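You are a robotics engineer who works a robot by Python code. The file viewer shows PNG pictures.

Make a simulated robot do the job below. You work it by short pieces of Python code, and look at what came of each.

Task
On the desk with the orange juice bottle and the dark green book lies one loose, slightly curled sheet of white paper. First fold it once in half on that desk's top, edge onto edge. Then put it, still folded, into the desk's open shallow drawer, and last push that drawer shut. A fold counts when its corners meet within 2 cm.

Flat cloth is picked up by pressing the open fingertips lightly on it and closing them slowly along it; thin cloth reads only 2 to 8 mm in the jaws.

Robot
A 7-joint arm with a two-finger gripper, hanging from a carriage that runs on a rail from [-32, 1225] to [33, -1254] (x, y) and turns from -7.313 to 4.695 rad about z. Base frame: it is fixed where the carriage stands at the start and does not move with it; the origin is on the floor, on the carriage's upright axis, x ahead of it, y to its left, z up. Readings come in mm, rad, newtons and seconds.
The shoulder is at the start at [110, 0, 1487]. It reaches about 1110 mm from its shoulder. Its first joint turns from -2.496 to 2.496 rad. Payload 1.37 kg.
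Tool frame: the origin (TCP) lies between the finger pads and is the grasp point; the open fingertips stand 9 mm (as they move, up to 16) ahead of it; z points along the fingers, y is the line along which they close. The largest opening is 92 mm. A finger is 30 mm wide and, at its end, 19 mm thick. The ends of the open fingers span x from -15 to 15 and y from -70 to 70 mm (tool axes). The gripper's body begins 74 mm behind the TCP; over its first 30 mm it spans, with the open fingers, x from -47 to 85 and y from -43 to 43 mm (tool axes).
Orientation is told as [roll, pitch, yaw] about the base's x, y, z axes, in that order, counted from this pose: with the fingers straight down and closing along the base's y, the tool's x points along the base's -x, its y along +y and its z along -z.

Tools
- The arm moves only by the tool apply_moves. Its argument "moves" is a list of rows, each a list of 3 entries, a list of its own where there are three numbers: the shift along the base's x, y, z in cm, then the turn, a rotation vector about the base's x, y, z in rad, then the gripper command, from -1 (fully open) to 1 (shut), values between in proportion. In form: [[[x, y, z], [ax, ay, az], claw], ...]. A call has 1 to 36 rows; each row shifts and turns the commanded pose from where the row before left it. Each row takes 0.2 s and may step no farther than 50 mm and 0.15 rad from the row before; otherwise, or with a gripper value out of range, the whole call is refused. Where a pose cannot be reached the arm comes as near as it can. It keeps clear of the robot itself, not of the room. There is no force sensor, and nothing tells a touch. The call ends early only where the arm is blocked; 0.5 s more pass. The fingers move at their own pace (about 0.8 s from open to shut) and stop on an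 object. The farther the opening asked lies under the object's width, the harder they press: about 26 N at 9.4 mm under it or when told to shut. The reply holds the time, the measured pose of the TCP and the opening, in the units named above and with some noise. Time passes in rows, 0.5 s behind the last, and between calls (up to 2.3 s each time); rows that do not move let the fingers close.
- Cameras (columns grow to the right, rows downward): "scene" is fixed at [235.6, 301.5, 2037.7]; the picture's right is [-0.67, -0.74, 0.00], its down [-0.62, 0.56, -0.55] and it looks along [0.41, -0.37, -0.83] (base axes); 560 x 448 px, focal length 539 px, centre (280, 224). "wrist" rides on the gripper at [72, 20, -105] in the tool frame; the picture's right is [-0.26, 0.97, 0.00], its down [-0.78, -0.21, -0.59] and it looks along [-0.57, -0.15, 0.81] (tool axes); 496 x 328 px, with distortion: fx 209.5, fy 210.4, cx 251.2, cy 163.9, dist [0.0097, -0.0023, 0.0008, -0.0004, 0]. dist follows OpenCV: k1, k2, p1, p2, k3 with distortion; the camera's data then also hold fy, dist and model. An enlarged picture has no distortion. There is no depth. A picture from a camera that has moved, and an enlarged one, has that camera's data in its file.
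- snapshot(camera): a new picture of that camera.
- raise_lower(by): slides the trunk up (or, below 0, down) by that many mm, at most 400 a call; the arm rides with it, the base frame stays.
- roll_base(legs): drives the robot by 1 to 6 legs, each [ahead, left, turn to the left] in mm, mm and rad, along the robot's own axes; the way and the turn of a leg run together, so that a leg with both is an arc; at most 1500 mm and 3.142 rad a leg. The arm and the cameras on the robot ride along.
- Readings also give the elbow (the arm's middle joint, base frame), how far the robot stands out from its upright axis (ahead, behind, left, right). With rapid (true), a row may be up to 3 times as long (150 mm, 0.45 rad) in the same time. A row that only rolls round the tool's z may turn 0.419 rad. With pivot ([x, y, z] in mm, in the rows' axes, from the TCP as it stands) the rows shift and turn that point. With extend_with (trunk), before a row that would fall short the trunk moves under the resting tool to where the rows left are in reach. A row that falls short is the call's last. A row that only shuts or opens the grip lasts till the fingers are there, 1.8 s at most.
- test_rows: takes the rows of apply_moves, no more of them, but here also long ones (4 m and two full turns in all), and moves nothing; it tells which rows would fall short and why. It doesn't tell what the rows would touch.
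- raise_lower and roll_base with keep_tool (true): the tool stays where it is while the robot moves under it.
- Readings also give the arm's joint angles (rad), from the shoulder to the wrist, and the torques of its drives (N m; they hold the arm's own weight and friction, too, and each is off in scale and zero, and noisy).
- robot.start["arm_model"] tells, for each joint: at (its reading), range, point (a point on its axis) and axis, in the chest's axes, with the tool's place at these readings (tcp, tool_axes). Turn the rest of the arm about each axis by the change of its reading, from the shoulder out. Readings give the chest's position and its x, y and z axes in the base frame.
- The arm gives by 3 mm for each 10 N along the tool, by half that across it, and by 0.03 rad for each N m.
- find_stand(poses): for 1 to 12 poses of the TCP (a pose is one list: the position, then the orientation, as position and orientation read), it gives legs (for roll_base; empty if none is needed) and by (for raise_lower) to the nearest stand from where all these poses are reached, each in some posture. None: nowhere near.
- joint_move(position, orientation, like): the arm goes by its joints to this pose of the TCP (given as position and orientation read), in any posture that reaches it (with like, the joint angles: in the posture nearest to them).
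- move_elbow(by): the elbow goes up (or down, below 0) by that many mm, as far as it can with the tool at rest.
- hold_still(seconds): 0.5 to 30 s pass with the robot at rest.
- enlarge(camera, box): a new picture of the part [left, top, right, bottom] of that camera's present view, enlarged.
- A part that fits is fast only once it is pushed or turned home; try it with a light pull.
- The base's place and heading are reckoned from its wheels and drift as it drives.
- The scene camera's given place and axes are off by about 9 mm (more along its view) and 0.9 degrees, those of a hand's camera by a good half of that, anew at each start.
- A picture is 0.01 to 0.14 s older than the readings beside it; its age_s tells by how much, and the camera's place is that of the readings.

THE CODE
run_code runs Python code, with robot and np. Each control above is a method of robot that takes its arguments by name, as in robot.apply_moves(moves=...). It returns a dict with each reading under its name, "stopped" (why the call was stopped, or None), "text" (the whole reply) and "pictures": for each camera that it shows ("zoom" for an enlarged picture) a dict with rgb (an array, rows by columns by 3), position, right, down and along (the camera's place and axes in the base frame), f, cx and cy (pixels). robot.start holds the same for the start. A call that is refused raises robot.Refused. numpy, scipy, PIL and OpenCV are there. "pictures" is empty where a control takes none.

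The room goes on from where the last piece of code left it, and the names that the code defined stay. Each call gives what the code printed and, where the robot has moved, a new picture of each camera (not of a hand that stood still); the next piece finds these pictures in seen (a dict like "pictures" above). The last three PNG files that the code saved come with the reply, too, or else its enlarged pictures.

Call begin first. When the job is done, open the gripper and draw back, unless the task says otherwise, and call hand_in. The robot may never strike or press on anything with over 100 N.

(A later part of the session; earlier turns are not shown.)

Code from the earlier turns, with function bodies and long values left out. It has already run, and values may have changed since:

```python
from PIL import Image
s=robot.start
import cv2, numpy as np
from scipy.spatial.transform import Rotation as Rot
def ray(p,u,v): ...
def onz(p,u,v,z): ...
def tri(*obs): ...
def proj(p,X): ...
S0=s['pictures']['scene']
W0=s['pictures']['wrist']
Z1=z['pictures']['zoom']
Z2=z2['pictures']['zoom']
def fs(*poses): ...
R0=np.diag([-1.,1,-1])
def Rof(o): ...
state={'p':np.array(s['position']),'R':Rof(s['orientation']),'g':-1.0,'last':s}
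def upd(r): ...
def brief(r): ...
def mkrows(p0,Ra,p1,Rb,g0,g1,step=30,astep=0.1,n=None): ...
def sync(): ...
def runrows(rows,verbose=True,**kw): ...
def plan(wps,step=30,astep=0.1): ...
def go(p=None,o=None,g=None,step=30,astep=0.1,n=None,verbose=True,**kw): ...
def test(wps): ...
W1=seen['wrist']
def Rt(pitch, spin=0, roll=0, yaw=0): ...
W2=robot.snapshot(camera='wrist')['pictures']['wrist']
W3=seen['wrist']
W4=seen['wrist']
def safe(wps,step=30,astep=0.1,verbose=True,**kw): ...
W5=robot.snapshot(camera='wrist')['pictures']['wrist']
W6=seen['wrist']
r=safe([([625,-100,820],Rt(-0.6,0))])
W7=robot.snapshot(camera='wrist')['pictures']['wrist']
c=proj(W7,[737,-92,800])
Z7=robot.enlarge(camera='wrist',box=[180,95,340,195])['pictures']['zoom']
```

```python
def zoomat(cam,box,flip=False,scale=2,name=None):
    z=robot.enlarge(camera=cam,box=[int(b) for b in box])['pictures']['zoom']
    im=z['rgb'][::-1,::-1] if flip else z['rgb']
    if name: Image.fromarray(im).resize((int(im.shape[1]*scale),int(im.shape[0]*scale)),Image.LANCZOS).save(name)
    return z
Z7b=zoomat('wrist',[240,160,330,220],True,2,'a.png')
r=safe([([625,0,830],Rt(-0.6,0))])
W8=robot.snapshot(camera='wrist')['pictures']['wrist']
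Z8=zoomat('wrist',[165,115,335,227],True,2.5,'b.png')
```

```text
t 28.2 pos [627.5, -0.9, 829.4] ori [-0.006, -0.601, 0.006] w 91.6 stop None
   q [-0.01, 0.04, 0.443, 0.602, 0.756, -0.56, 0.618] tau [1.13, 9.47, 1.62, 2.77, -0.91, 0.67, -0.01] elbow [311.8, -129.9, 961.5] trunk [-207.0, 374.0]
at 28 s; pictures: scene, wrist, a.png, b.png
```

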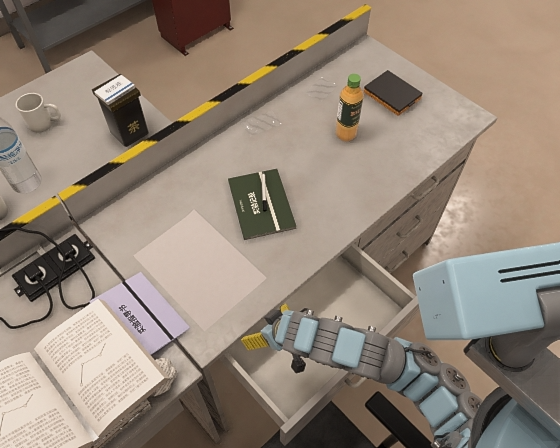

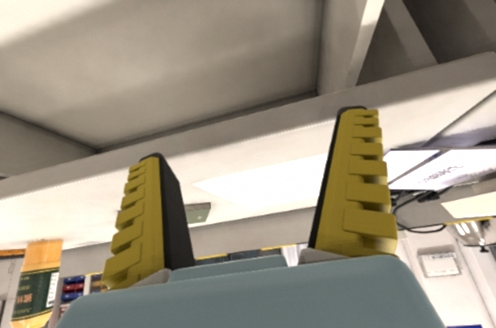

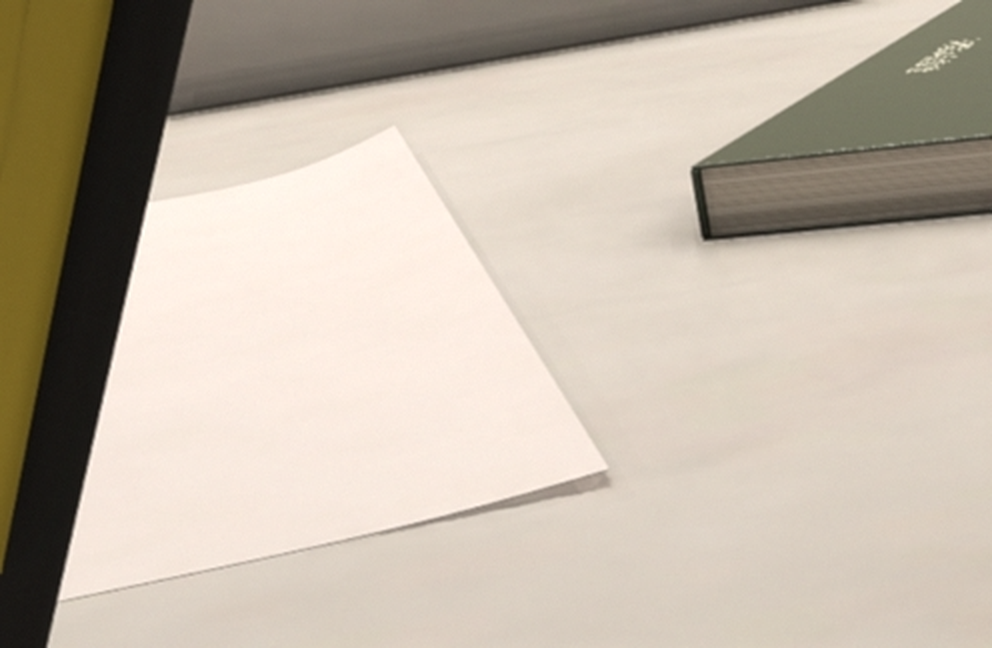

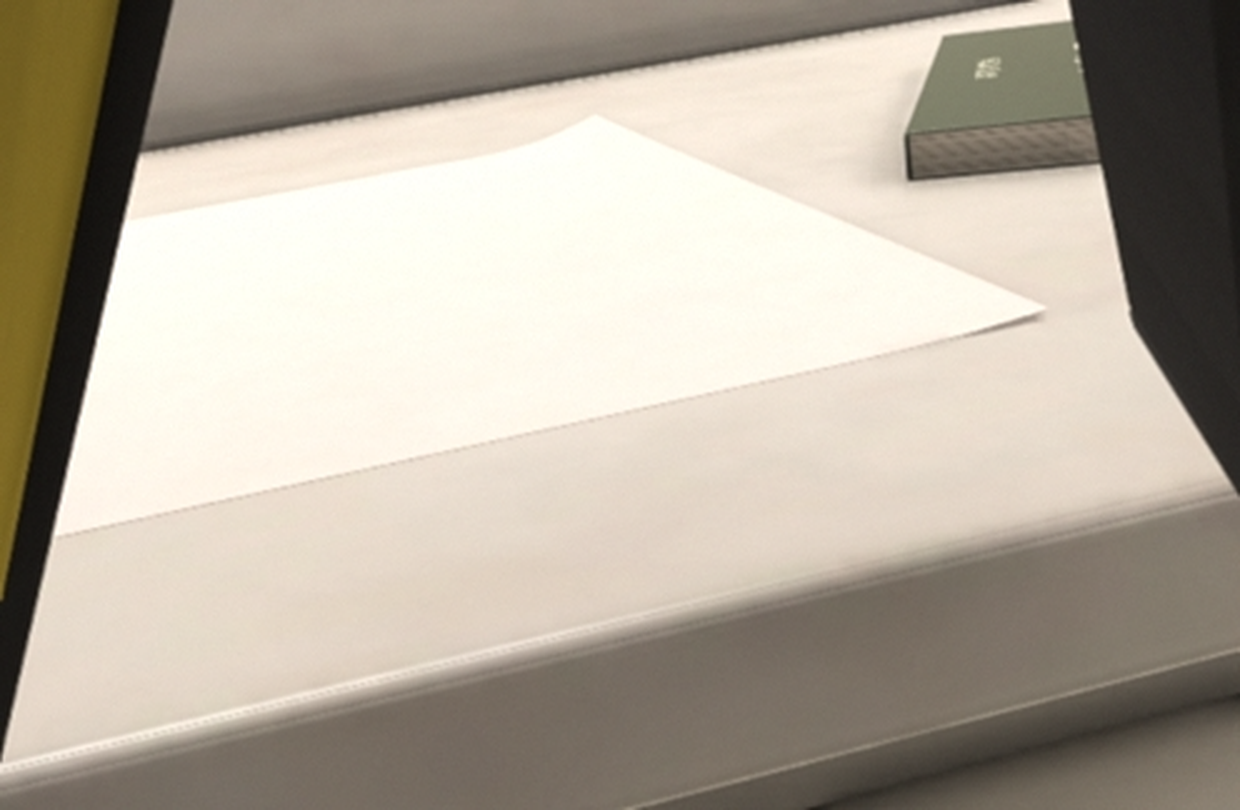

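```python
r=safe([([680,-100,900],Rt(-0.5,0)),([760,-170,880],Rt(-0.2,0))])
r=upd(robot.raise_lower(by=-150,keep_tool=True));brief(r);sync()
r=safe([([735,-190,860],Rt(0,0))])
```

```text
t 30.7 pos [758.4, -170.3, 877.4] ori [0.002, -0.196, 0.002] w 91.6 stop None
   q [-0.286, 0.298, 0.48, 0.257, 0.674, -0.628, -0.199] tau [0.24, 12.98, 6.06, 3.9, 0.06, 0.15, 0.04] elbow [492.3, -123.9, 1076.8] trunk [-207.0, 374.0]
t 33.5 pos [758.5, -172.6, 879.0] ori [-0.001, -0.199, 0.0] w 91.6 stop None
   q [-0.534, 0.429, 0.611, 0.199, 0.44, -0.688, -0.405] tau [1.07, 10.72, 3.23, 4.87, 0.28, 0.21, 0.06] elbow [517.4, -84.6, 1052.3] trunk [-57.0, 524.0]
t 34.4 pos [735.1, -187.8, 860.8] ori [0.0, -0.003, 0.001] w 91.6 stop None
   q [-0.485, 0.501, 0.531, 0.133, 0.068, -0.688, -0.543] tau [0.31, 11.52, 0.89, 5.38, 0.06, 0.0, 0.08] elbow [545.4, -74.3, 1076.9] trunk [-57.0, 524.0]
at 34 s; pictures: scene, wrist
```

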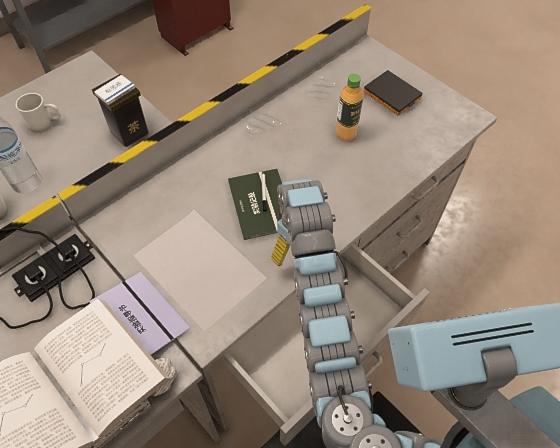

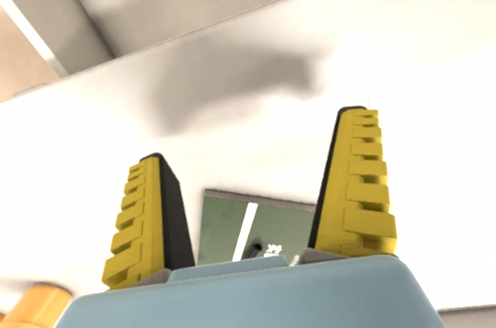

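```python
def probe(zmin,dz=1.5,thr=2.0,show=True):
    log=[];base=None
    while state['p'][2]-dz>=zmin:
        r=runrows([[[0,0,-dz/10],[0,0,0],state['g']]],False)
        e=r['position'][2]-state['p'][2]
        log.append((state['p'][2],r['position'][2],e))
        if show: print(round(state['p'][2],1),r['position'],round(e,1),r['orientation'],r['joint torques'][:6],r['width'])
        if len(log)>=3:
            base=np.median([l[2] for l in log[:max(2,len(log)-2)]])
            if e-base>thr: break
    return log
r=safe([([735,-190,828],Rt(-0.0,0))])
log=probe(785,2.0)
```

```text
t 35.4 pos [734.4, -188.5, 828.1] ori [0.0, -0.001, 0.001] w 91.6 stop None
   q [-0.545, 0.515, 0.56, 0.063, 0.023, -0.604, -0.569] tau [0.25, 10.58, 0.6, 5.41, 0.04, 0.04, 0.0] elbow [540.8, -65.6, 1090.1] trunk [-57.0, 524.0]
826.0 [734.5, -189.1, 826.0] 0.0 [0.0, -0.003, 0.001] [0.5, 10.83, 0.29, 5.67, 0.05, 0.03] 91.6
824.0 [734.6, -188.4, 823.8] -0.2 [0.0, -0.003, 0.001] [0.39, 11.14, 0.62, 5.24, 0.02, 0.14] 91.6
822.0 [734.5, -189.3, 822.6] 0.6 [0.0, -0.003, 0.001] [0.52, 10.98, 0.5, 5.32, -0.02, 0.01] 91.6
820.0 [734.4, -190.9, 818.4] -1.6 [0.0, -0.003, 0.001] [0.41, 10.68, 0.36, 5.65, 0.1, 0.08] 91.6
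818.0 [733.2, -189.1, 816.2] -1.8 [-0.002, -0.003, 0.001] [0.59, 10.8, 0.54, 5.21, 0.02, 0.11] 91.6
816.0 [733.8, -190.2, 814.8] -1.2 [0.0, -0.003, 0.001] [1.2, 10.76, 0.65, 5.48, -0.02, 0.04] 91.6
814.0 [735.3, -188.9, 813.6] -0.4 [0.0, -0.003, 0.001] [0.97, 10.96, 0.63, 5.77, -0.02, 0.05] 91.6
812.0 [733.7, -188.8, 810.4] -1.6 [0.0, -0.003, 0.001] [0.45, 10.89, 0.45, 5.14, 0.0, 0.07] 91.6
810.0 [735.1, -189.7, 810.7] 0.7 [0.0, -0.003, 0.001] [1.03, 8.84, 0.51, 3.41, 0.01, 0.03] 92.1
808.0 [735.1, -189.8, 810.6] 2.6 [0.002, -0.003, 0.001] [0.77, 5.3, -0.31, -0.23, 0.21, 1.06] 92.1
at 41 s; pictures: scene, wrist
```

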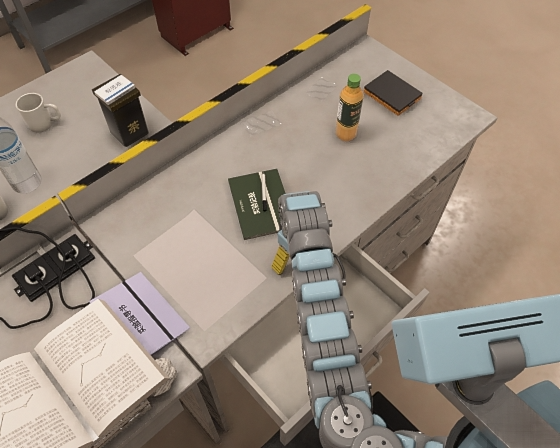

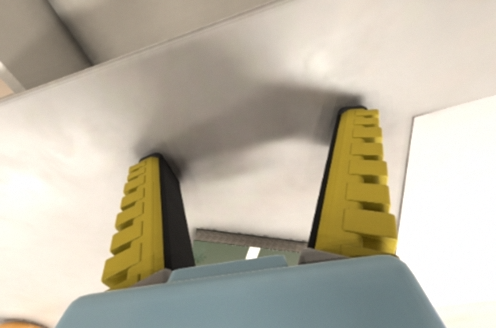

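```python
def gw(w): return 1-w/46.
def probe2(zmin,dz=1.0,thr=1.5,show=False):
    log=[]
    while state['p'][2]-dz>=zmin:
        r=runrows([[[0,0,-dz/10],[0,0,0],state['g']]],False)
        t=r['joint torques'];log.append((state['p'][2],r['position'][2],t[1],t[3],t[2]))
        if show: print(np.array(log[-1]),r['width'])
        if len(log)>=3:
            b=np.median(np.array(log[:-1]),0)
            if (b[2]-t[1])+(b[3]-t[3])>2*thr: break
    return np.array(log)
cal={}
for w in (72,50,25,0):
    go([735,-190,826],verbose=False); r=go(g=gw(w),n=3,verbose=False);go(n=2,verbose=False)
    cal[w]=robot.snapshot(camera='wrist')['pictures']['wrist']
    go([735,-190,823],verbose=False)
    L=probe2(807)
    print(w,state['last']['width']);print(L[-4:])
go([735,-190,835])
Image.fromarray(np.vstack([np.hstack([cal[72]['rgb'],cal[50]['rgb']]),np.hstack([cal[25]['rgb'],cal[0]['rgb']])])).save('w.png')
```

```text
72 72.6
[[817.  816.3  11.2   5.3   0.7]
 [816.  815.9  10.9   5.1   0.5]
 [815.  814.4  10.7   5.2   0.4]
 [814.  814.3   8.3   3.3  -0.1]]
50 51.0
[[820.  818.2  11.3   5.8   0.3]
 [819.  818.8  10.9   5.6   0.5]
 [818.  815.9  11.    5.7   0.8]
 [817.  816.2   9.1   3.3   0.8]]
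25 25.9
[[818.  817.5  11.2   5.2   0.9]
 [817.  816.5  11.6   5.5   0.9]
 [816.  816.   10.6   5.3   0.7]
 [815.  815.9   8.3   2.8   1.2]]
0 0.2
[[816.  814.7  11.2   5.1   0.3]
 [815.  813.3  11.3   6.    0.7]
 [814.  812.1   9.8   3.9   0.1]
 [813.  812.1   8.4   3.8   0.4]]
t 68.2 pos [735.0, -189.6, 833.1] ori [0.0, 0.002, 0.001] w 0.2 stop None
   q [-0.534, 0.515, 0.555, 0.07, 0.024, -0.613, -0.567] tau [0.93, 11.08, 0.03, 5.81, -0.12, 0.11, 0.02] elbow [544.8, -67.0, 1092.3] trunk [-73.0, 508.0]
at 68 s; pictures: scene, wrist, w.png
```

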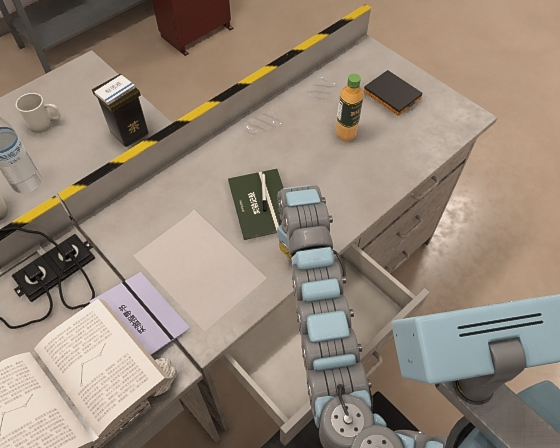

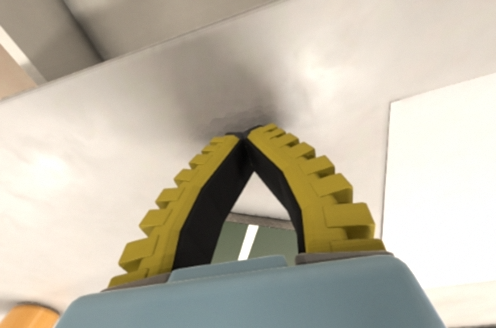

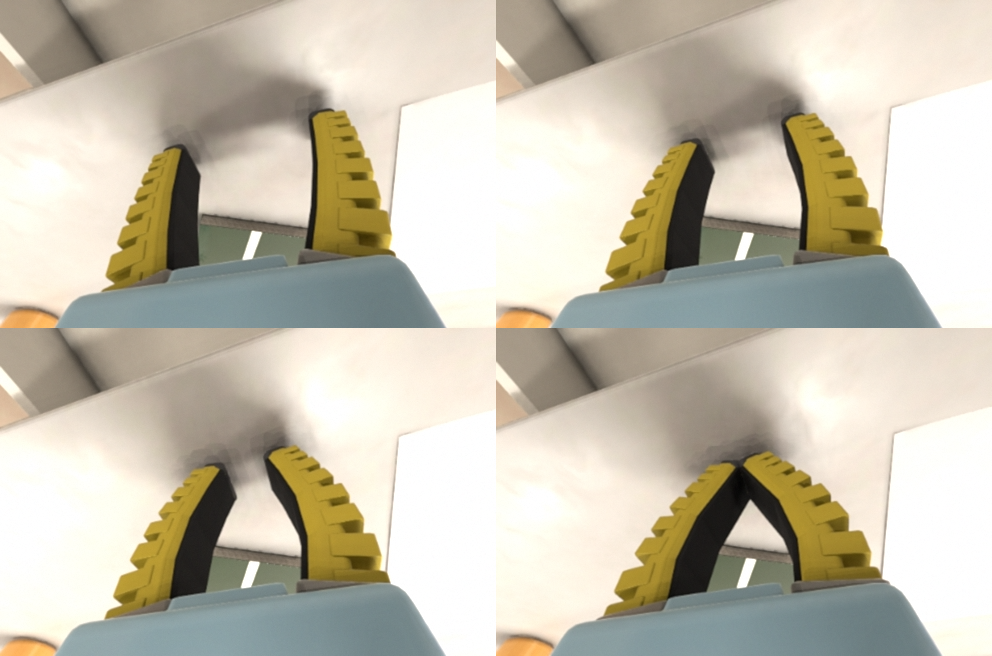

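```python
zt=zoomat('wrist',[180,100,320,193],False,2,'a.png')
r=safe([([735,-100,900],Rt(-0.3,-0.8),1)],astep=0.14)
c=proj(S0,state['p']);print(c)
zs=zoomat('scene',[c[0]-40,c[1]-40,c[0]+53,c[1]+35],False,2,'b.png')
```

```text
NOT RUN: would fall short: row 3, 4, 5, 6, 7 (row 3: joint 3, 6 at its end (1 is at the shoulder); short by 12.0 mm and 0.105 rad; the last pose is in reach with the trunk moved by 50.0 mm; with extend_with the robot looks for a place from which the rows are in reach)
[292.8 255.5]
at 68 s; pictures: scene, wrist, a.png, b.png
```

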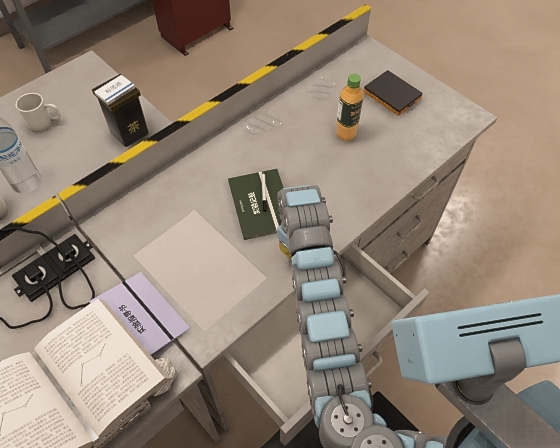

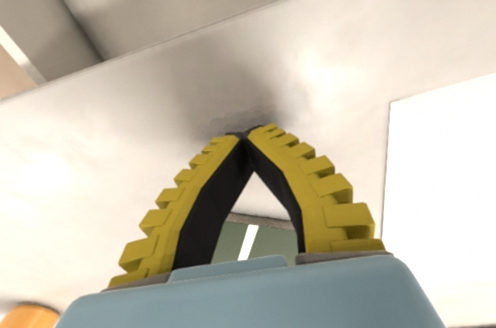

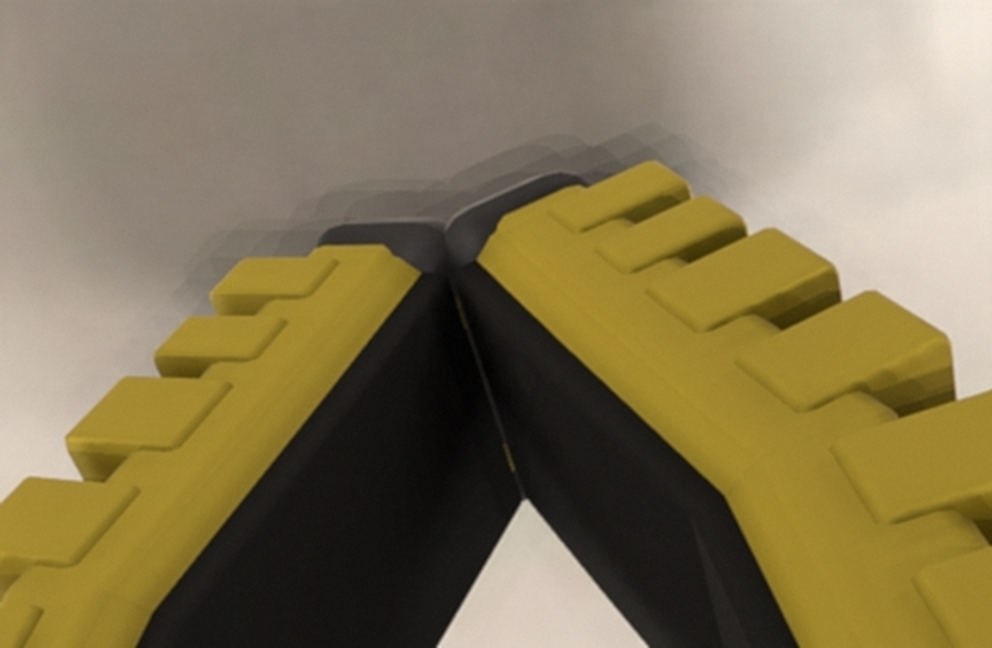

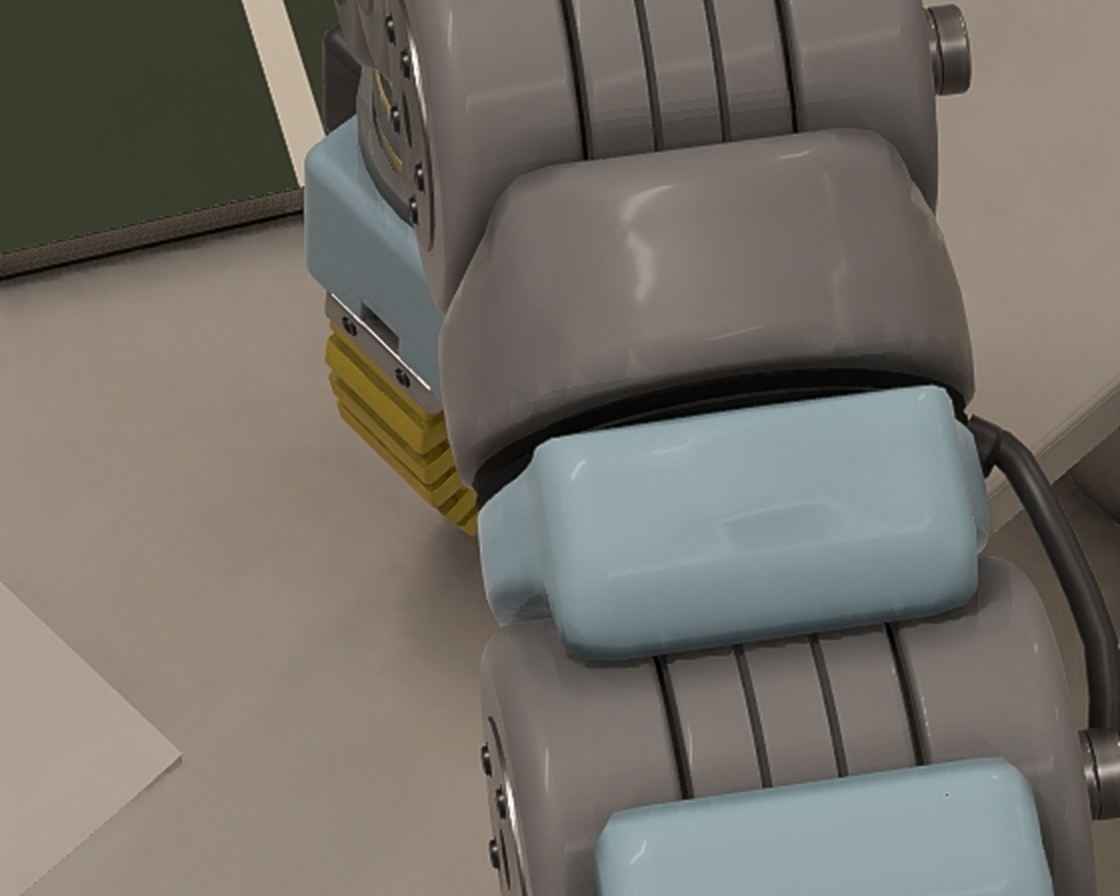

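```python
RT0=Rof(s['orientation']).as_matrix()@R0
def totool(p,pos,RT):
    q=dict(p);q['position']=RT.T@(p['position']-pos)
    for k in('right','down','along'): q[k]=RT.T@p[k]
    return q
WT=totool(W0,np.array(s['position']),RT0)
print({k:np.round(WT[k],4).tolist() for k in('position','right','down','along')})
def intool(p):
    q=dict(p)
    for k in('position','right','down','along'): q[k]=WT[k]
    return q
def onx(p,u,v,x=15):
    o,d=ray(p,u,v);return o+d*(x-o[0])/d[0]
q=intool(zt)
for nm,u,v in [('meet',447,245),('Ltip in',440,224),('Ltip out',325,228),('L tooth1 a',245,257),('L tooth1 b',211,296),('L tooth2',155,358),('L tooth3',66,440),('L knee in',140,640),
               ('Rtip in',455,215),('Rtip out',575,175),('R tooth1',653,160),('R tooth2',707,196),('R tooth3',775,228),('R knee',725,495)]:
    print(nm,onx(q,u/2,v/2))
print('far meet',onx(q,523/2,497/2,-15))
q=intool(W0)
for nm,u,v in [('L in',485,462),('L out',420,478),('L tooth',390,497),('L base in',497,805),('R in',1020,328),('R out',1098,320),('R tooth',1135,330),('R base in',930,740)]:
    print(nm,onx(q,u/3,v/3))
```

```text
{'position': [71.9838, 20.6762, -104.3074], 'right': [-0.2642, 0.9645, -0.0012], 'down': [-0.7776, -0.2137, -0.5914], 'along': [-0.5707, -0.1554, 0.8064]}
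meet [15.   0.1  7. ]
Ltip in [15.  -0.6 11.2]
Ltip out [ 15.  -11.8  16.1]
L tooth1 a [ 15.  -19.4  14.2]
L tooth1 b [ 15.  -21.7   8.3]
L tooth2 [ 15.  -25.2  -0.4]
L tooth3 [ 15.  -30.9 -10. ]
L knee in [ 15.  -18.9 -36.1]
Rtip in [15.   0.7 12.2]
Rtip out [15.  11.7 14.2]
R tooth1 [15.  18.6 13.3]
R tooth2 [15.  22.4  4.5]
R tooth3 [15.  26.8 -3.3]
R knee [ 15.   19.1 -33.9]
far meet [-15.   -1.1   9.3]
L in [ 15.  -54.6   8.6]
L out [ 15.  -70.3   8.6]
L tooth [ 15.  -75.    3.3]
L base in [ 15.  -23.2 -69.7]
R in [15.  57.2  9.3]
R out [15.  69.3  5. ]
R tooth [15.  72.5 -1.7]
R base in [ 15.   22.5 -69.9]
at 68 s; pictures: none, as the robot has not moved
```

```python
from scipy.optimize import least_squares
def fl(z,u,v,sc): 
    h,w=z['rgb'].shape[:2];return (w-u/sc,h-v/sc)
obs={
'NR':[(W0,393.5,141),(W2,343,1.5),(W3,325,161),(W4,304,21),(W6,222,85),(Z7,*fl(Z7,405,131,2)),(Z7b,*fl(Z7b,608,468,2)),(Z8,*fl(Z8,1047,309,2.5)),(Z1,429,258)],
'NL':[(W4,146,80),(W6,420,22),(Z1,267,399)],
'FR':[(W1,247,133),(W2,168,59.5),(Z7b,*fl(Z7b,395,126,2)),(Z8,*fl(Z8,597,114,2.5)),(Z1,238,78)],
'FL':[(W2,216.5,153),(Z1,78,200)],
'Gt':[(Z7b,*fl(Z7b,692,168,2)),(Z8,*fl(Z8,906,134,2.5)),(Z1,369,152),(W3,331,53)],
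'Gb':[(Z7b,*fl(Z7b,703,240,2)),(Z8,*fl(Z8,908,180,2.5)),(Z1,371,158),(W1,199,89)],
'G2b':[(W0,287.5,193),(W1,82,84),(Z1,508,129)],
'Pf':[(W1,366,86),(W2,235,161),(W3,126,40),(Z1,98,243)],
'Pn':[(W4,117,62),(W6,428,41),(Z1,227,390)],
'Dc':[(W4,134,137),(W2,404,210),(Z2,40,285)],
'Dr':[(W5,174,134),(W4,223,220),(Z2,208,418)],
}
zk={'NR':803.5,'NL':801.7,'FL':801.7,'Gb':801.5,'G2b':801.5,'Dc':801.5}
def isscene(p): return abs(p['position'][2]-2037.7)<1
def corr(p,cs,cw):
    c=cs if isscene(p) else cw
    A=np.stack([p['right'],p['down'],p['along']],1);A2=A@Rot.from_rotvec(c[3:]).as_matrix()
    q=dict(p);q['position']=p['position']+A@c[:3];q['right'],q['down'],q['along']=A2.T
    return q
names=list(obs);X0=np.array([tri(*obs[n])[0] for n in names])
def res(x):
    cs,cw=x[:6],x[6:12];X=x[12:].reshape(-1,3);r=[]
    for n,P in zip(names,X):
        for p,u,v in obs[n]:
            sg=(p['f']/538*0.5) if isscene(p) else p['f']/210*1.2
            r+=list((proj(corr(p,cs,cw),P)-[u,v])/sg)
        if n in zk:r.append((P[2]-zk[n])/0.5)
    D=dict(zip(names,X))
    r+=list(cs[:3]/[7,7,12])+list(cs[3:]/0.012)+list(cw[:3]/4)+list(cw[3:]/0.007)
    return np.array(r)
sol=least_squares(res,np.r_[np.zeros(12),X0.ravel()],loss='soft_l1')
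CS,CW=sol.x[:6],sol.x[6:12];PT=dict(zip(names,sol.x[12:].reshape(-1,3)))
print(np.round(CS,4).tolist(),np.round(CW,4).tolist(),np.sqrt(np.mean(sol.fun**2)))
for n in names: print(n,PT[n])
for a,b in(('NR','NL'),('FR','FL'),('NR','FR'),('NL','FL')):print(a,b,np.linalg.norm(PT[a]-PT[b]))
def C(p): return corr(p,CS,CW)
ZD=801.5
print('desk edge',[onz(C(S0),u/2.5,v/2.5,ZD) for u,v in((507,921),(835,650),(1241,297))])
print('book',[onz(C(S0),u/2.5,v/2.5,ZD+13) for u,v in((570,446),(693,422),(741,567),(609,596))])
print('bottle',onz(C(S0),866/2.5,338/2.5,ZD))
print('back',[onz(C(S0),u/2.5,v/2.5,ZD) for u,v in((195,560),(920,88))])
```

```text
[-2.167, 0.6323, -9.7621, -0.0088, -0.0039, -0.0075] [1.2256, 1.3795, 1.7266, -0.0046, 0.0006, -0.0052] 0.7120699344477588
NR [735.8 -92.2 803.3]
NL [726.4 115.9 801.8]
FR [1030.4  -77.8  807.5]
FL [1020.1  130.5  801.7]
Gt [ 863.6 -121.3  812.9]
Gb [ 864.9 -121.9  801.5]
G2b [ 799.2 -253.2  801.6]
Pf [965.  142.9 803.4]
Pn [755.8 138.4 803.5]
Dc [655.3 174.2 801.4]
Dr [424.4 121.5 770.1]
NR NL 208.32157848403057
FR FL 208.60200689159026
NR FR 295.068289886342
NL FL 294.0841185168472
desk edge [array([655.6, 174.6, 801.5]), array([ 660.1, -260.6,  801.5]), array([  685.6, -1003.5,   801.5])]
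book [array([1049.9, -213.8,  814.5]), array([ 982.8, -343.8,  814.5]), array([ 796.8, -250.3,  814.5]), array([ 862.9, -119.1,  814.5])]
bottle [ 949.5 -598.4  801.5]
back [array([1206.7,  189.4,  801.5]), array([1235.5, -995.6,  801.5])]
at 68 s; pictures: none, as the robot has not moved
```

```python
print(test([([760,-150,850],Rt(-0.25,0),-1),([840,18,850],Rt(-0.3,0),-1),([840,18,813],None),([690,18,813],None),([690,18,850],None)]))
r=safe([([760,-150,850],Rt(-0.25,0),-1),([840,18,850],Rt(-0.3,0),-1),([840,18,822],None)])
if r:
    L=probe2(810,show=True)
```

```text
every row is in reach
t 71.7 pos [839.7, 19.2, 821.1] ori [-0.001, -0.299, 0.001] w 91.6 stop None
   q [-0.733, 0.419, 0.506, 0.154, 0.33, -0.569, -0.122] tau [0.37, 13.27, 3.85, 6.44, 0.13, 0.34, 0.03] elbow [539.3, 47.8, 1022.0] trunk [-73.0, 508.0]
[821.  818.6  12.7   5.9   3.9] 91.6
[820.  818.6  12.5   5.8   3.8] 91.6
[819.  817.4  12.6   5.7   3.9] 91.6
[818.  816.7  12.9   5.7   4.2] 91.6
[817.  816.9  12.6   5.2   3.9] 91.6
[816.  815.3  13.3   5.6   4. ] 91.6
[815.  814.1  12.9   5.4   4.1] 91.6
[814.  813.5  11.3   4.2   4. ] 91.6
at 75 s; pictures: scene, wrist
```

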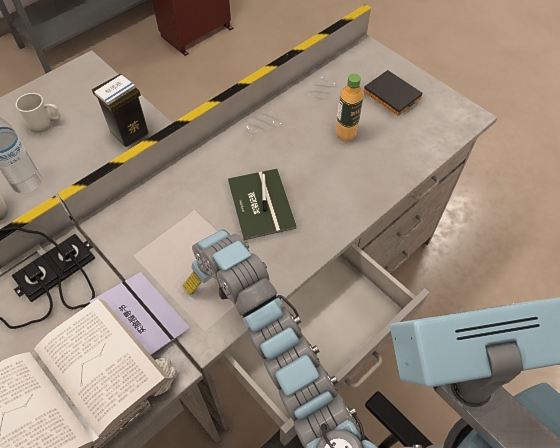

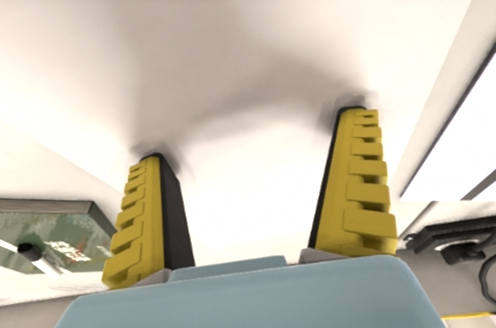

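```python
r=safe([([840,18,813.3],None),([790,14,813.3],None)],step=8)
zs=zoomat('scene',[110,190,310,370],False,1.6,'a.png')
```

```text
t 77.1 pos [790.7, 12.7, 813.2] ori [-0.002, -0.301, -0.001] w 91.6 stop None
   q [-0.648, 0.3, 0.564, 0.284, 0.724, -0.639, 0.131] tau [0.74, 7.79, 4.97, 2.47, -0.24, -0.91, -0.06] elbow [503.1, -15.7, 980.9] trunk [-73.0, 508.0]
at 77 s; pictures: scene, wrist, a.png
```

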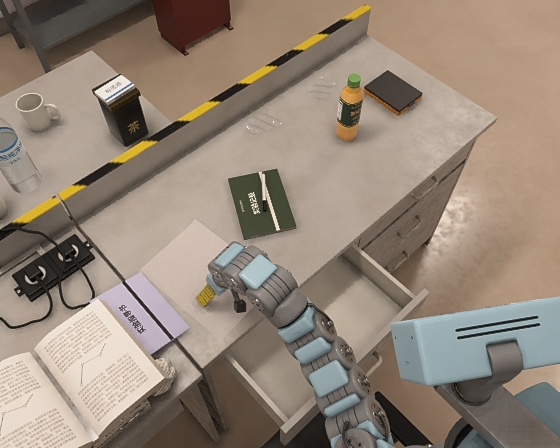

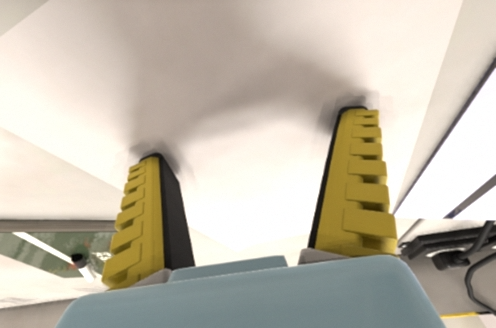

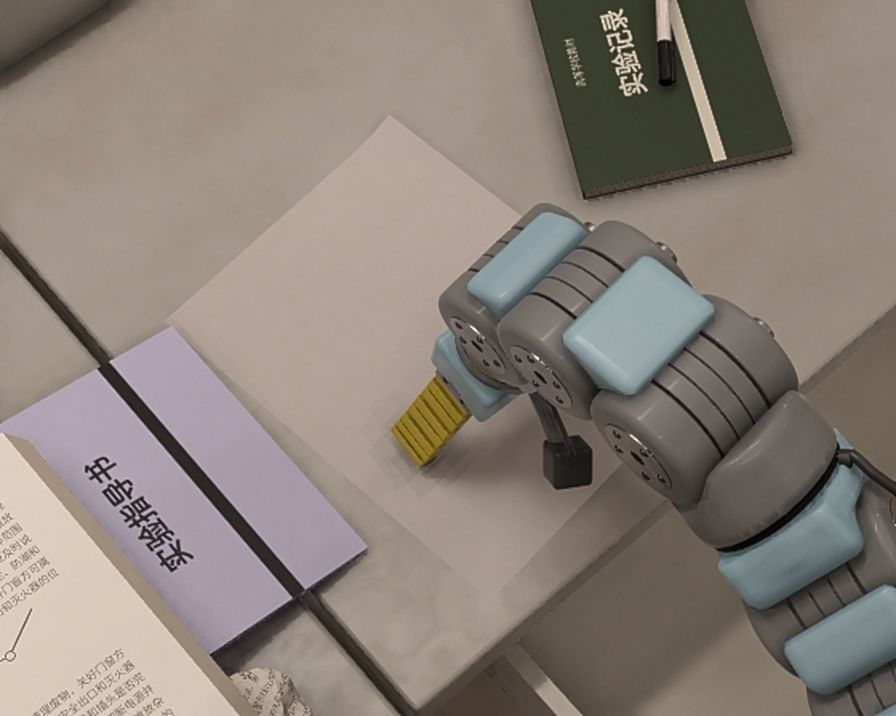

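```python
def sp(z,u,v,sc=1,zz=ZD): return onz(C(z),u/sc,v/sc,zz)
print(sp(zs,389,115,1.6,808),sp(zs,165,321,1.6),sp(zs,497,592,1.6))
r=safe([([790,14,812.5],Rt(-0.3,0,roll=0.008)),([750,-6,812.5],None)],step=8)
zs=zoomat('scene',[110,190,310,370],False,1.6,'a.png')
```

```text
[1003.2  -61.1  808. ] [973.4 143.7 801.5] [683.   95.2 801.5]
t 78.8 pos [750.6, -3.0, 812.6] ori [0.001, -0.303, 0.0] w 92.1 stop None
   q [-0.461, 0.251, 0.559, 0.374, 0.939, -0.667, 0.304] tau [1.76, 4.61, 4.08, -2.86, 0.05, -2.01, 0.17] elbow [474.4, -72.6, 964.2] trunk [-73.0, 508.0]
at 79 s; pictures: scene, wrist, a.png
```

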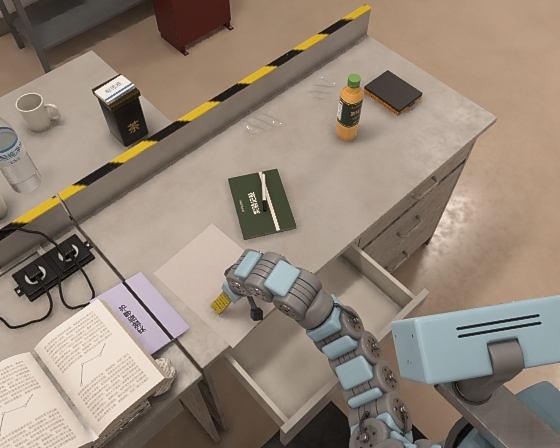

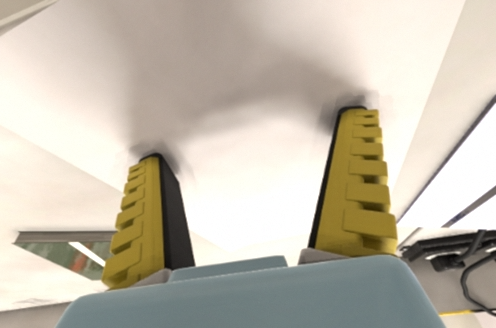

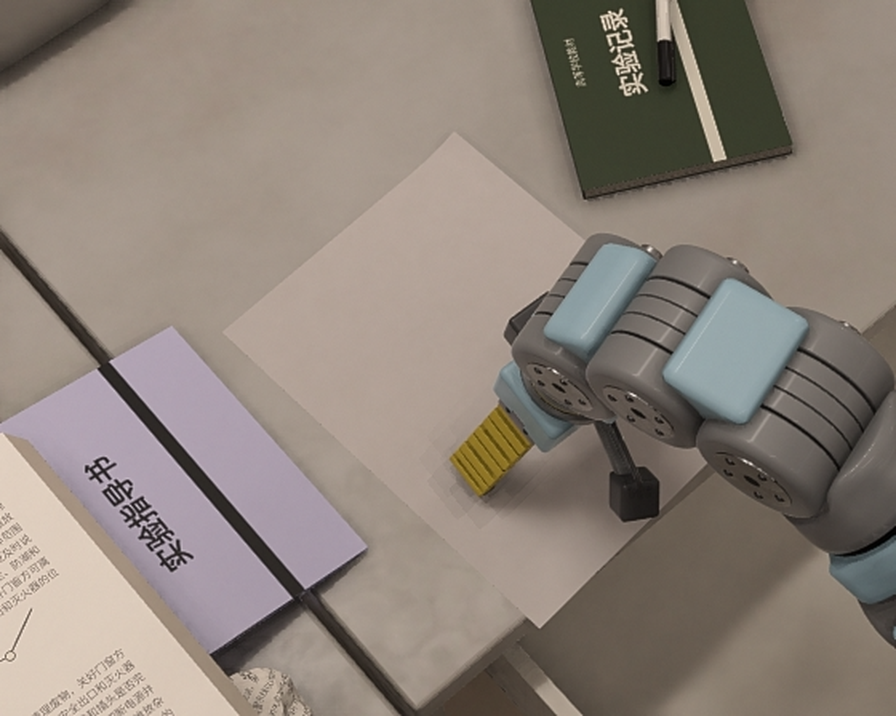

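```python
print(sp(zs,454,131,1.6,808),sp(zs,223,332,1.6),sp(zs,538,627,1.6))
r=safe([([720,-8,813.2],Rt(-0.3,0,roll=0.005,yaw=-0.07)),([690,-8,813.2],Rt(-0.3,0,roll=0.005,yaw=-0.14))],step=8)
if r: r=safe([([690,-8,830],None)],step=8)
if r: r=safe([([720,-200,880],Rt(-0.6,0))])
zs=zoomat('scene',[130,210,330,390],False,1.6,'a.png')
```

```text
[963.  -86.8 808. ] [941.5 119.7 801.5] [649.3  90.2 801.5]
t 80.8 pos [689.9, -6.1, 814.1] ori [0.002, -0.304, -0.141] w 91.4 stop None
   q [-0.304, 0.218, 0.59, 0.466, 1.166, -0.693, 0.668] tau [0.15, 7.73, 3.11, 0.43, -0.22, -0.78, 0.0] elbow [443.1, -111.0, 967.3] trunk [-78.0, 503.0]
t 81.8 pos [691.1, -6.4, 827.0] ori [0.01, -0.306, -0.141] w 91.4 stop None
   q [-0.314, 0.227, 0.613, 0.463, 1.216, -0.693, 0.668] tau [0.33, 11.71, 4.21, 1.33, -0.6, 0.35, 0.03] elbow [442.2, -116.7, 977.3] trunk [-72.0, 509.0]
t 83.7 pos [719.3, -198.6, 878.6] ori [0.004, -0.599, 0.0] w 91.4 stop None
   q [0.056, 0.265, 0.616, 0.442, 1.311, -0.609, 0.155] tau [0.76, 11.91, 4.64, 0.66, -0.41, 0.44, 0.05] elbow [389.6, -235.3, 965.8] trunk [-72.0, 509.0]
at 84 s; pictures: scene, wrist, a.png
```

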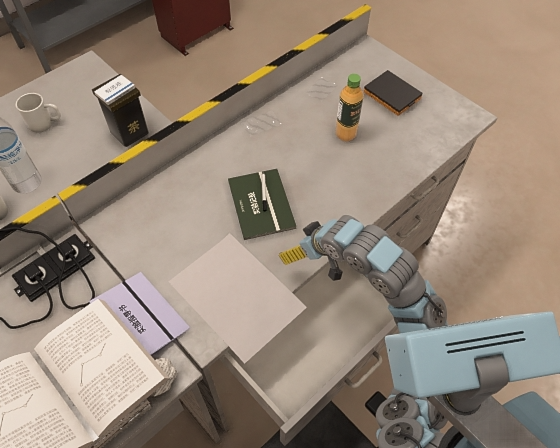

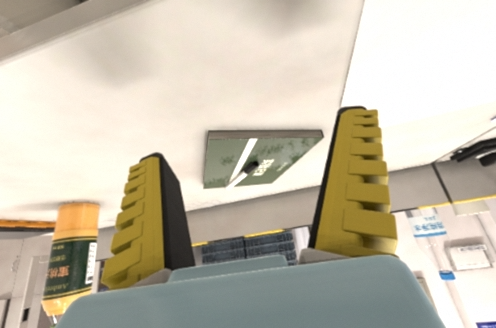

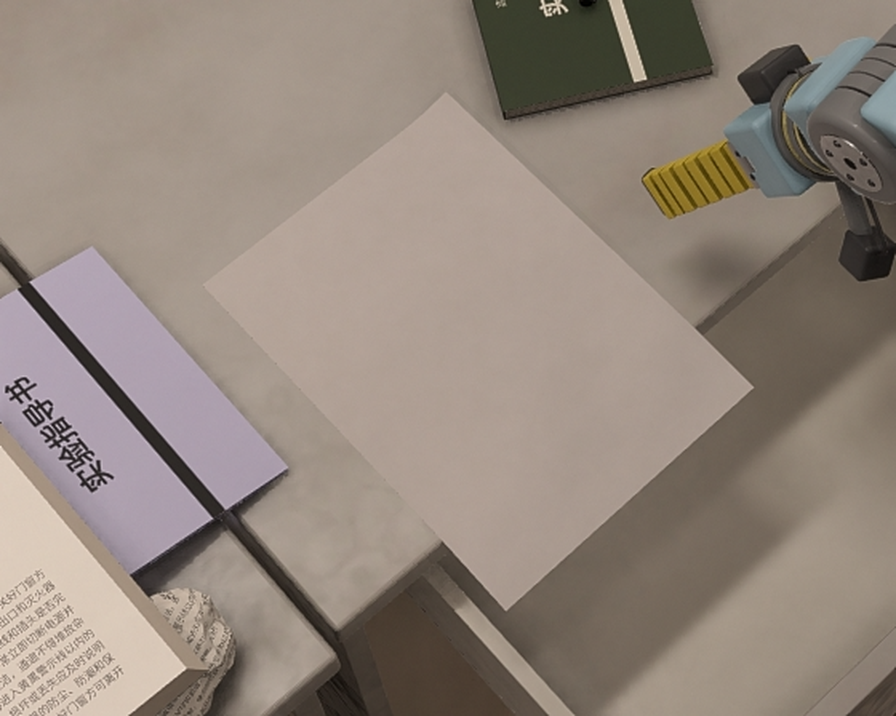

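```python
Zs1=zs
print([sp(zs,*c,1.6) for c in((446,92),(203,285),(506,611),(754,386))])
r=upd(robot.raise_lower(by=100,keep_tool=True));sync()
r=safe([([680,-200,880],Rt(-0.5,np.pi/2,roll=0.3)),([660,-190,850],Rt(-0.3,np.pi/2,roll=0.55))],astep=0.14)
```

```text
[array([ 907.9, -105.5,  801.5]), array([896.2, 104.2, 801.5]), array([600. ,  93.5, 801.5]), array([ 608.9, -115.2,  801.5])]
t 89.3 pos [659.6, -190.5, 849.3] ori [-0.305, -0.547, 1.573] w 91.4 stop None
   q [0.14, 0.253, 0.529, 0.325, 1.557, -0.663, -1.571] tau [0.34, 11.84, 5.6, 2.19, 1.45, 0.29, 0.05] elbow [377.1, -270.2, 980.0] trunk [-132.0, 449.0]
at 89 s; pictures: scene, wrist
```

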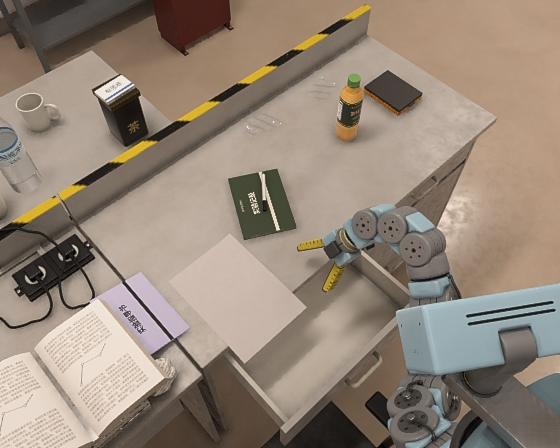

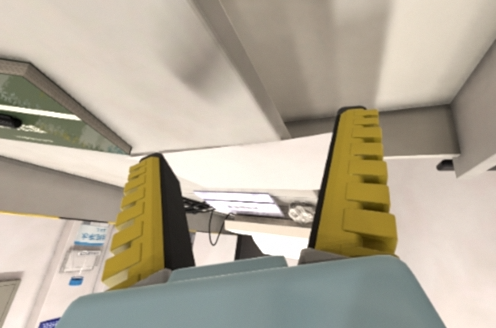

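```python
r=safe([([625,-190,850],None)])
Za=zoomat('wrist',[190,105,340,205],True,2.2,'a.png')
```

```text
t 90.2 pos [624.2, -189.5, 847.6] ori [-0.302, -0.546, 1.568] w 91.4 stop None
   q [0.23, 0.225, 0.546, 0.365, 1.684, -0.656, -1.499] tau [0.58, 11.55, 4.98, 3.17, 1.48, 0.56, 0.0] elbow [340.0, -285.7, 969.8] trunk [-120.0, 461.0]
at 90 s; pictures: scene, wrist, a.png
```

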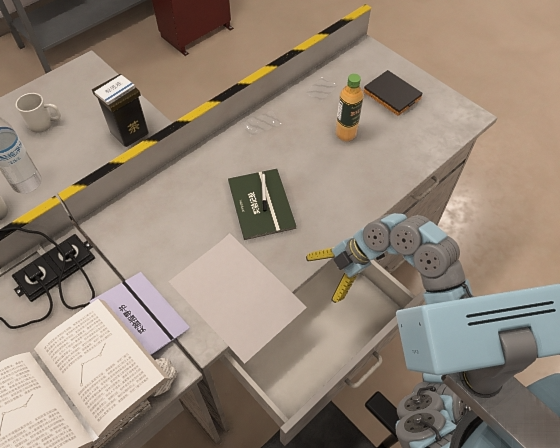

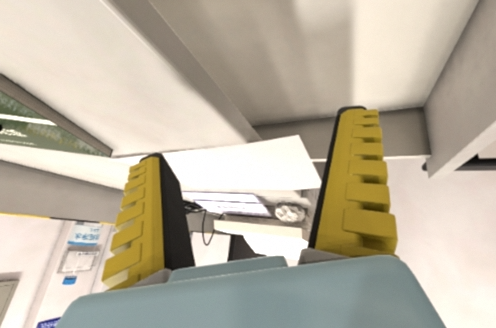

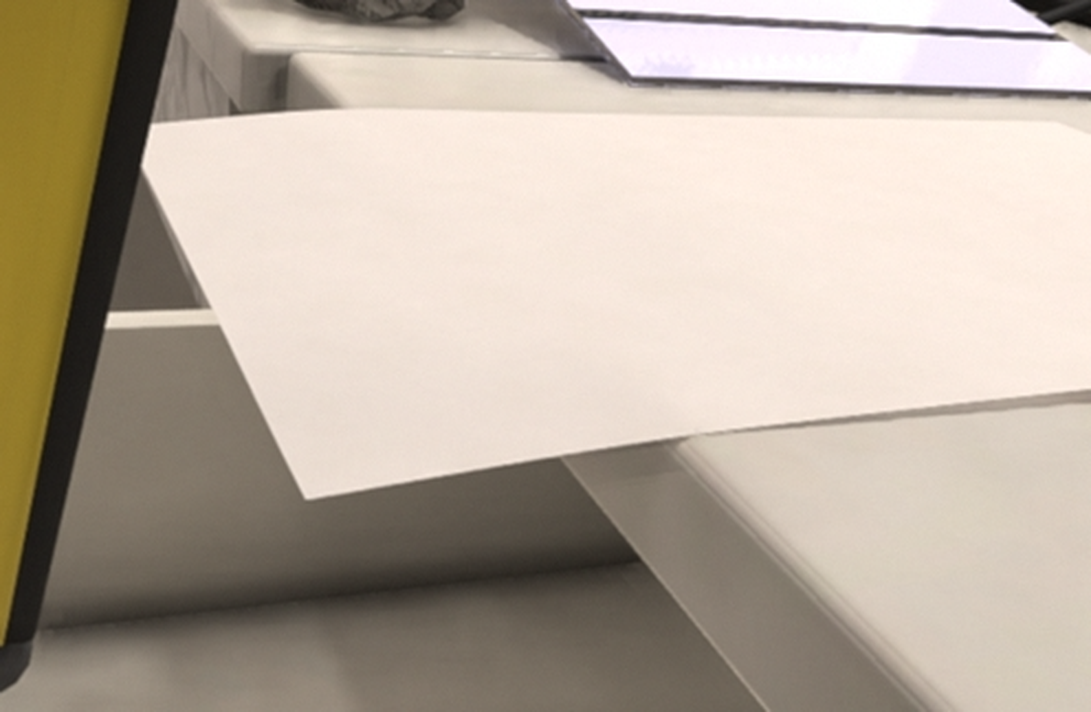

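```python
print(tri((C(Za),*fl(Za,307,499,2.2)),(C(Zs1),754/1.6,386/1.6)))
print(tri((C(seen['wrist']),321,186),(C(Zs1),506/1.6,611/1.6)))
def ony(p,u,v,y):
    o,d=ray(p,u,v);return o+d*(y-o[1])/d[1]
for u,v in((150,124),(250,117),(345,109),(450,110),(700,115),(1055,122)):
    P=ony(C(Za),*fl(Za,u,v,2.2),100);P=ony(C(Za),*fl(Za,u,v,2.2),93.5+(P[0]-600)*0.036);print(P)
for u,v in((307,499),(450,475),(560,457),(700,434),(900,411),(1090,390)):
    P=ony(C(Za),*fl(Za,u,v,2.2),-112);P=ony(C(Za),*fl(Za,u,v,2.2),-116+(P[0]-609)*0.036);print(P)
```

```text
(array([ 610.1, -116.8,  796.5]), [0.3, 0.3])
(array([604.6,  91.8, 792. ]), [1.7, 1.7])
[607.7  93.8 794.9]
[632.5  94.7 797.1]
[657.2  95.6 799.7]
[686.2  96.6 799.9]
[762.9  99.4 799.8]
[894.9 104.  799.6]
[ 609.9 -115.9  795.9]
[ 629.5 -115.2  797.6]
[ 645.6 -114.6  798.9]
[ 667.6 -113.9  800.8]
[ 702.7 -112.6  801.9]
[ 740.5 -111.3  803. ]
at 90 s; pictures: none, as the robot has not moved
```

```python
from scipy.optimize import minimize
def elastica(Lf,h,beta,xe,Lg=68.,N=40,th0=None,clamp=True):
    # starts at the tips (0,h), heading +x and beta below level; free end fixed at x=xe; desk z>=0. units: mm, weight/len=1
    ds=Lf/N;D=Lg**3
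    if th0 is None: th0=np.maximum(np.linspace(-beta,-beta-1.5*(np.pi-beta),N),-np.pi)
    w=(N-np.arange(N)-0.5)*ds
    def E(th):
        d=np.diff(th);e=0.5*D*np.sum(d*d)/ds+np.sum(w*np.sin(th))*ds
        g=np.zeros(N);g[1:]+=D*d/ds;g[:-1]-=D*d/ds;g+=w*np.cos(th)*ds
        if clamp: e+=D*(th[0]+beta)**2/ds;g[0]+=2*D*(th[0]+beta)/ds
        return e/1e4,g/1e4
    T=np.tril(np.ones((N,N)))
    cons=[{'type':'ineq','fun':lambda t:(h+ds*T@np.sin(t))/10,'jac':lambda t:ds*T*np.cos(t)/10}]
    if xe is not None: cons.append({'type':'eq','fun':lambda t:np.array([ds*np.cos(t).sum()-xe])/10,'jac':lambda t:-ds*np.sin(t)[None]/10})
    r=minimize(E,th0,jac=True,constraints=cons,method='SLSQP',options=dict(maxiter=400,ftol=1e-10))
    th=r.x;x=np.r_[0,ds*np.cumsum(np.cos(th))];z=np.r_[h,h+ds*np.cumsum(np.sin(th))]
    act=np.where(z[1:]<0.02)[0]
    A=np.vstack([(ds*T*np.cos(th))[act],-ds*np.sin(th)[None]]).T
    from scipy.optimize import lsq_linear
    lam=lsq_linear(A,E(th)[1]*1e4,bounds=([0]*len(act)+[-np.inf],np.inf)).x
    return dict(th=th,x=x,z=z,H=lam[-1],V=lam[:-1].sum(),Rmin=ds/max(np.abs(np.diff(th)).max(),2*abs(th[0]+beta) if clamp else 0))
for d in (35,60):
  for beta in (0.45,0.7,1.0):
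    th=None;out=[]
    for h in (120,100,85,70,55,40,28,18):
        e=elastica(297-d,h,beta,-d,th0=th);th=e['th']
        out.append(f"h{h}:mu{e['H']/max(e['V'],1e-6):.2f} R{e['Rmin']:.0f}")
    print(d,beta,' | '.join(out))
```

```text
35 0.45 h120:mu0.24 R39 | h100:mu0.19 R33 | h85:mu0.14 R29 | h70:mu0.09 R26 | h55:mu0.03 R23 | h40:mu-0.04 R21 | h28:mu-0.09 R19 | h18:mu-0.14 R18
35 0.7 h120:mu0.24 R36 | h100:mu0.18 R31 | h85:mu0.13 R27 | h70:mu0.07 R24 | h55:mu0.01 R22 | h40:mu-0.06 R20 | h28:mu-0.12 R18 | h18:mu-0.17 R18
35 1.0 h120:mu0.24 R33 | h100:mu0.17 R28 | h85:mu0.12 R25 | h70:mu0.05 R22 | h55:mu-0.01 R20 | h40:mu-0.08 R19 | h28:mu-0.14 R17 | h18:mu-0.20 R17
60 0.45 h120:mu0.25 R45 | h100:mu0.22 R35 | h85:mu0.18 R29 | h70:mu0.12 R25 | h55:mu0.05 R21 | h40:mu-0.03 R18 | h28:mu-0.11 R16 | h18:mu-0.18 R15
60 0.7 h120:mu0.29 R41 | h100:mu0.24 R32 | h85:mu0.18 R27 | h70:mu0.12 R23 | h55:mu0.04 R20 | h40:mu-0.05 R17 | h28:mu-0.13 R15 | h18:mu-0.20 R14
60 1.0 h120:mu0.31 R36 | h100:mu0.24 R29 | h85:mu0.18 R25 | h70:mu0.11 R21 | h55:mu0.03 R18 | h40:mu-0.07 R16 | h28:mu-0.15 R15 | h18:mu-0.22 R14
at 90 s; pictures: none, as the robot has not moved
```

```python
r=safe([([700,-200,900],Rt(-0.45,np.pi/2))],verbose=False)
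WTc=totool(C(W0),np.array(s['position']),RT0)
def intoolc(p):
    q=dict(p)
    for k in('position','right','down','along'): q[k]=WTc[k]
    return q
def projN(p,X):
    d=X-p['position'];z=d@p['along'];x=d@p['right']/z;y=d@p['down']/z
    if p.get('dist') is not None:
        k1,k2,p1,p2,k3=p['dist'];r2=x*x+y*y;f=1+k1*r2+k2*r2*r2
        x,y=x*f+2*p1*x*y+p2*(r2+2*x*x),y*f+p1*(r2+2*y*y)+2*p2*x*y
    return (p['cx']+p['f']*x).astype(np.float32),(p['cy']+p.get('fy',p['f'])*y).astype(np.float32)
def rect_tool(p,sc=4):
    ys=np.arange(-85,85,1/sc);zs=np.arange(-45,25,1/sc)
    Y,Z=np.meshgrid(ys,zs);X=np.stack([np.full_like(Y,15),Y,Z],-1)
    u,v=projN(intoolc(p),X);im=cv2.remap(p['rgb'],u,v,cv2.INTER_CUBIC).copy()
    for y in range(-80,85,10): cv2.line(im,(int((y+85)*sc),0),(int((y+85)*sc),im.shape[0]),(255,0,0) if y==0 else (0,120,255),1);cv2.putText(im,str(y),(int((y+85)*sc)+2,12),0,0.35,(255,0,0),1)
    for z in range(-40,25,10): cv2.line(im,(0,int((z+45)*sc)),(im.shape[1],int((z+45)*sc)),(255,0,0) if z==0 else (0,120,255),1)
    return im
ims=[];FZ={}
for w in (92,72,50,25,12,0):
    go(g=gw(w),n=3,verbose=False);r=go(n=2,verbose=False)
    FZ[w]=robot.enlarge(camera='wrist',box=[105,80,405,278])['pictures']['zoom']
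    ims.append(rect_tool(FZ[w]));print(w,r['width'])
Image.fromarray(np.vstack([np.hstack(ims[i:i+2]) for i in (0,2,4)])).save('a.png')
```

```text
92 91.4
72 72.8
50 51.2
25 26.1
12 13.2
0 0.3
at 107 s; pictures: scene, wrist, a.png
```

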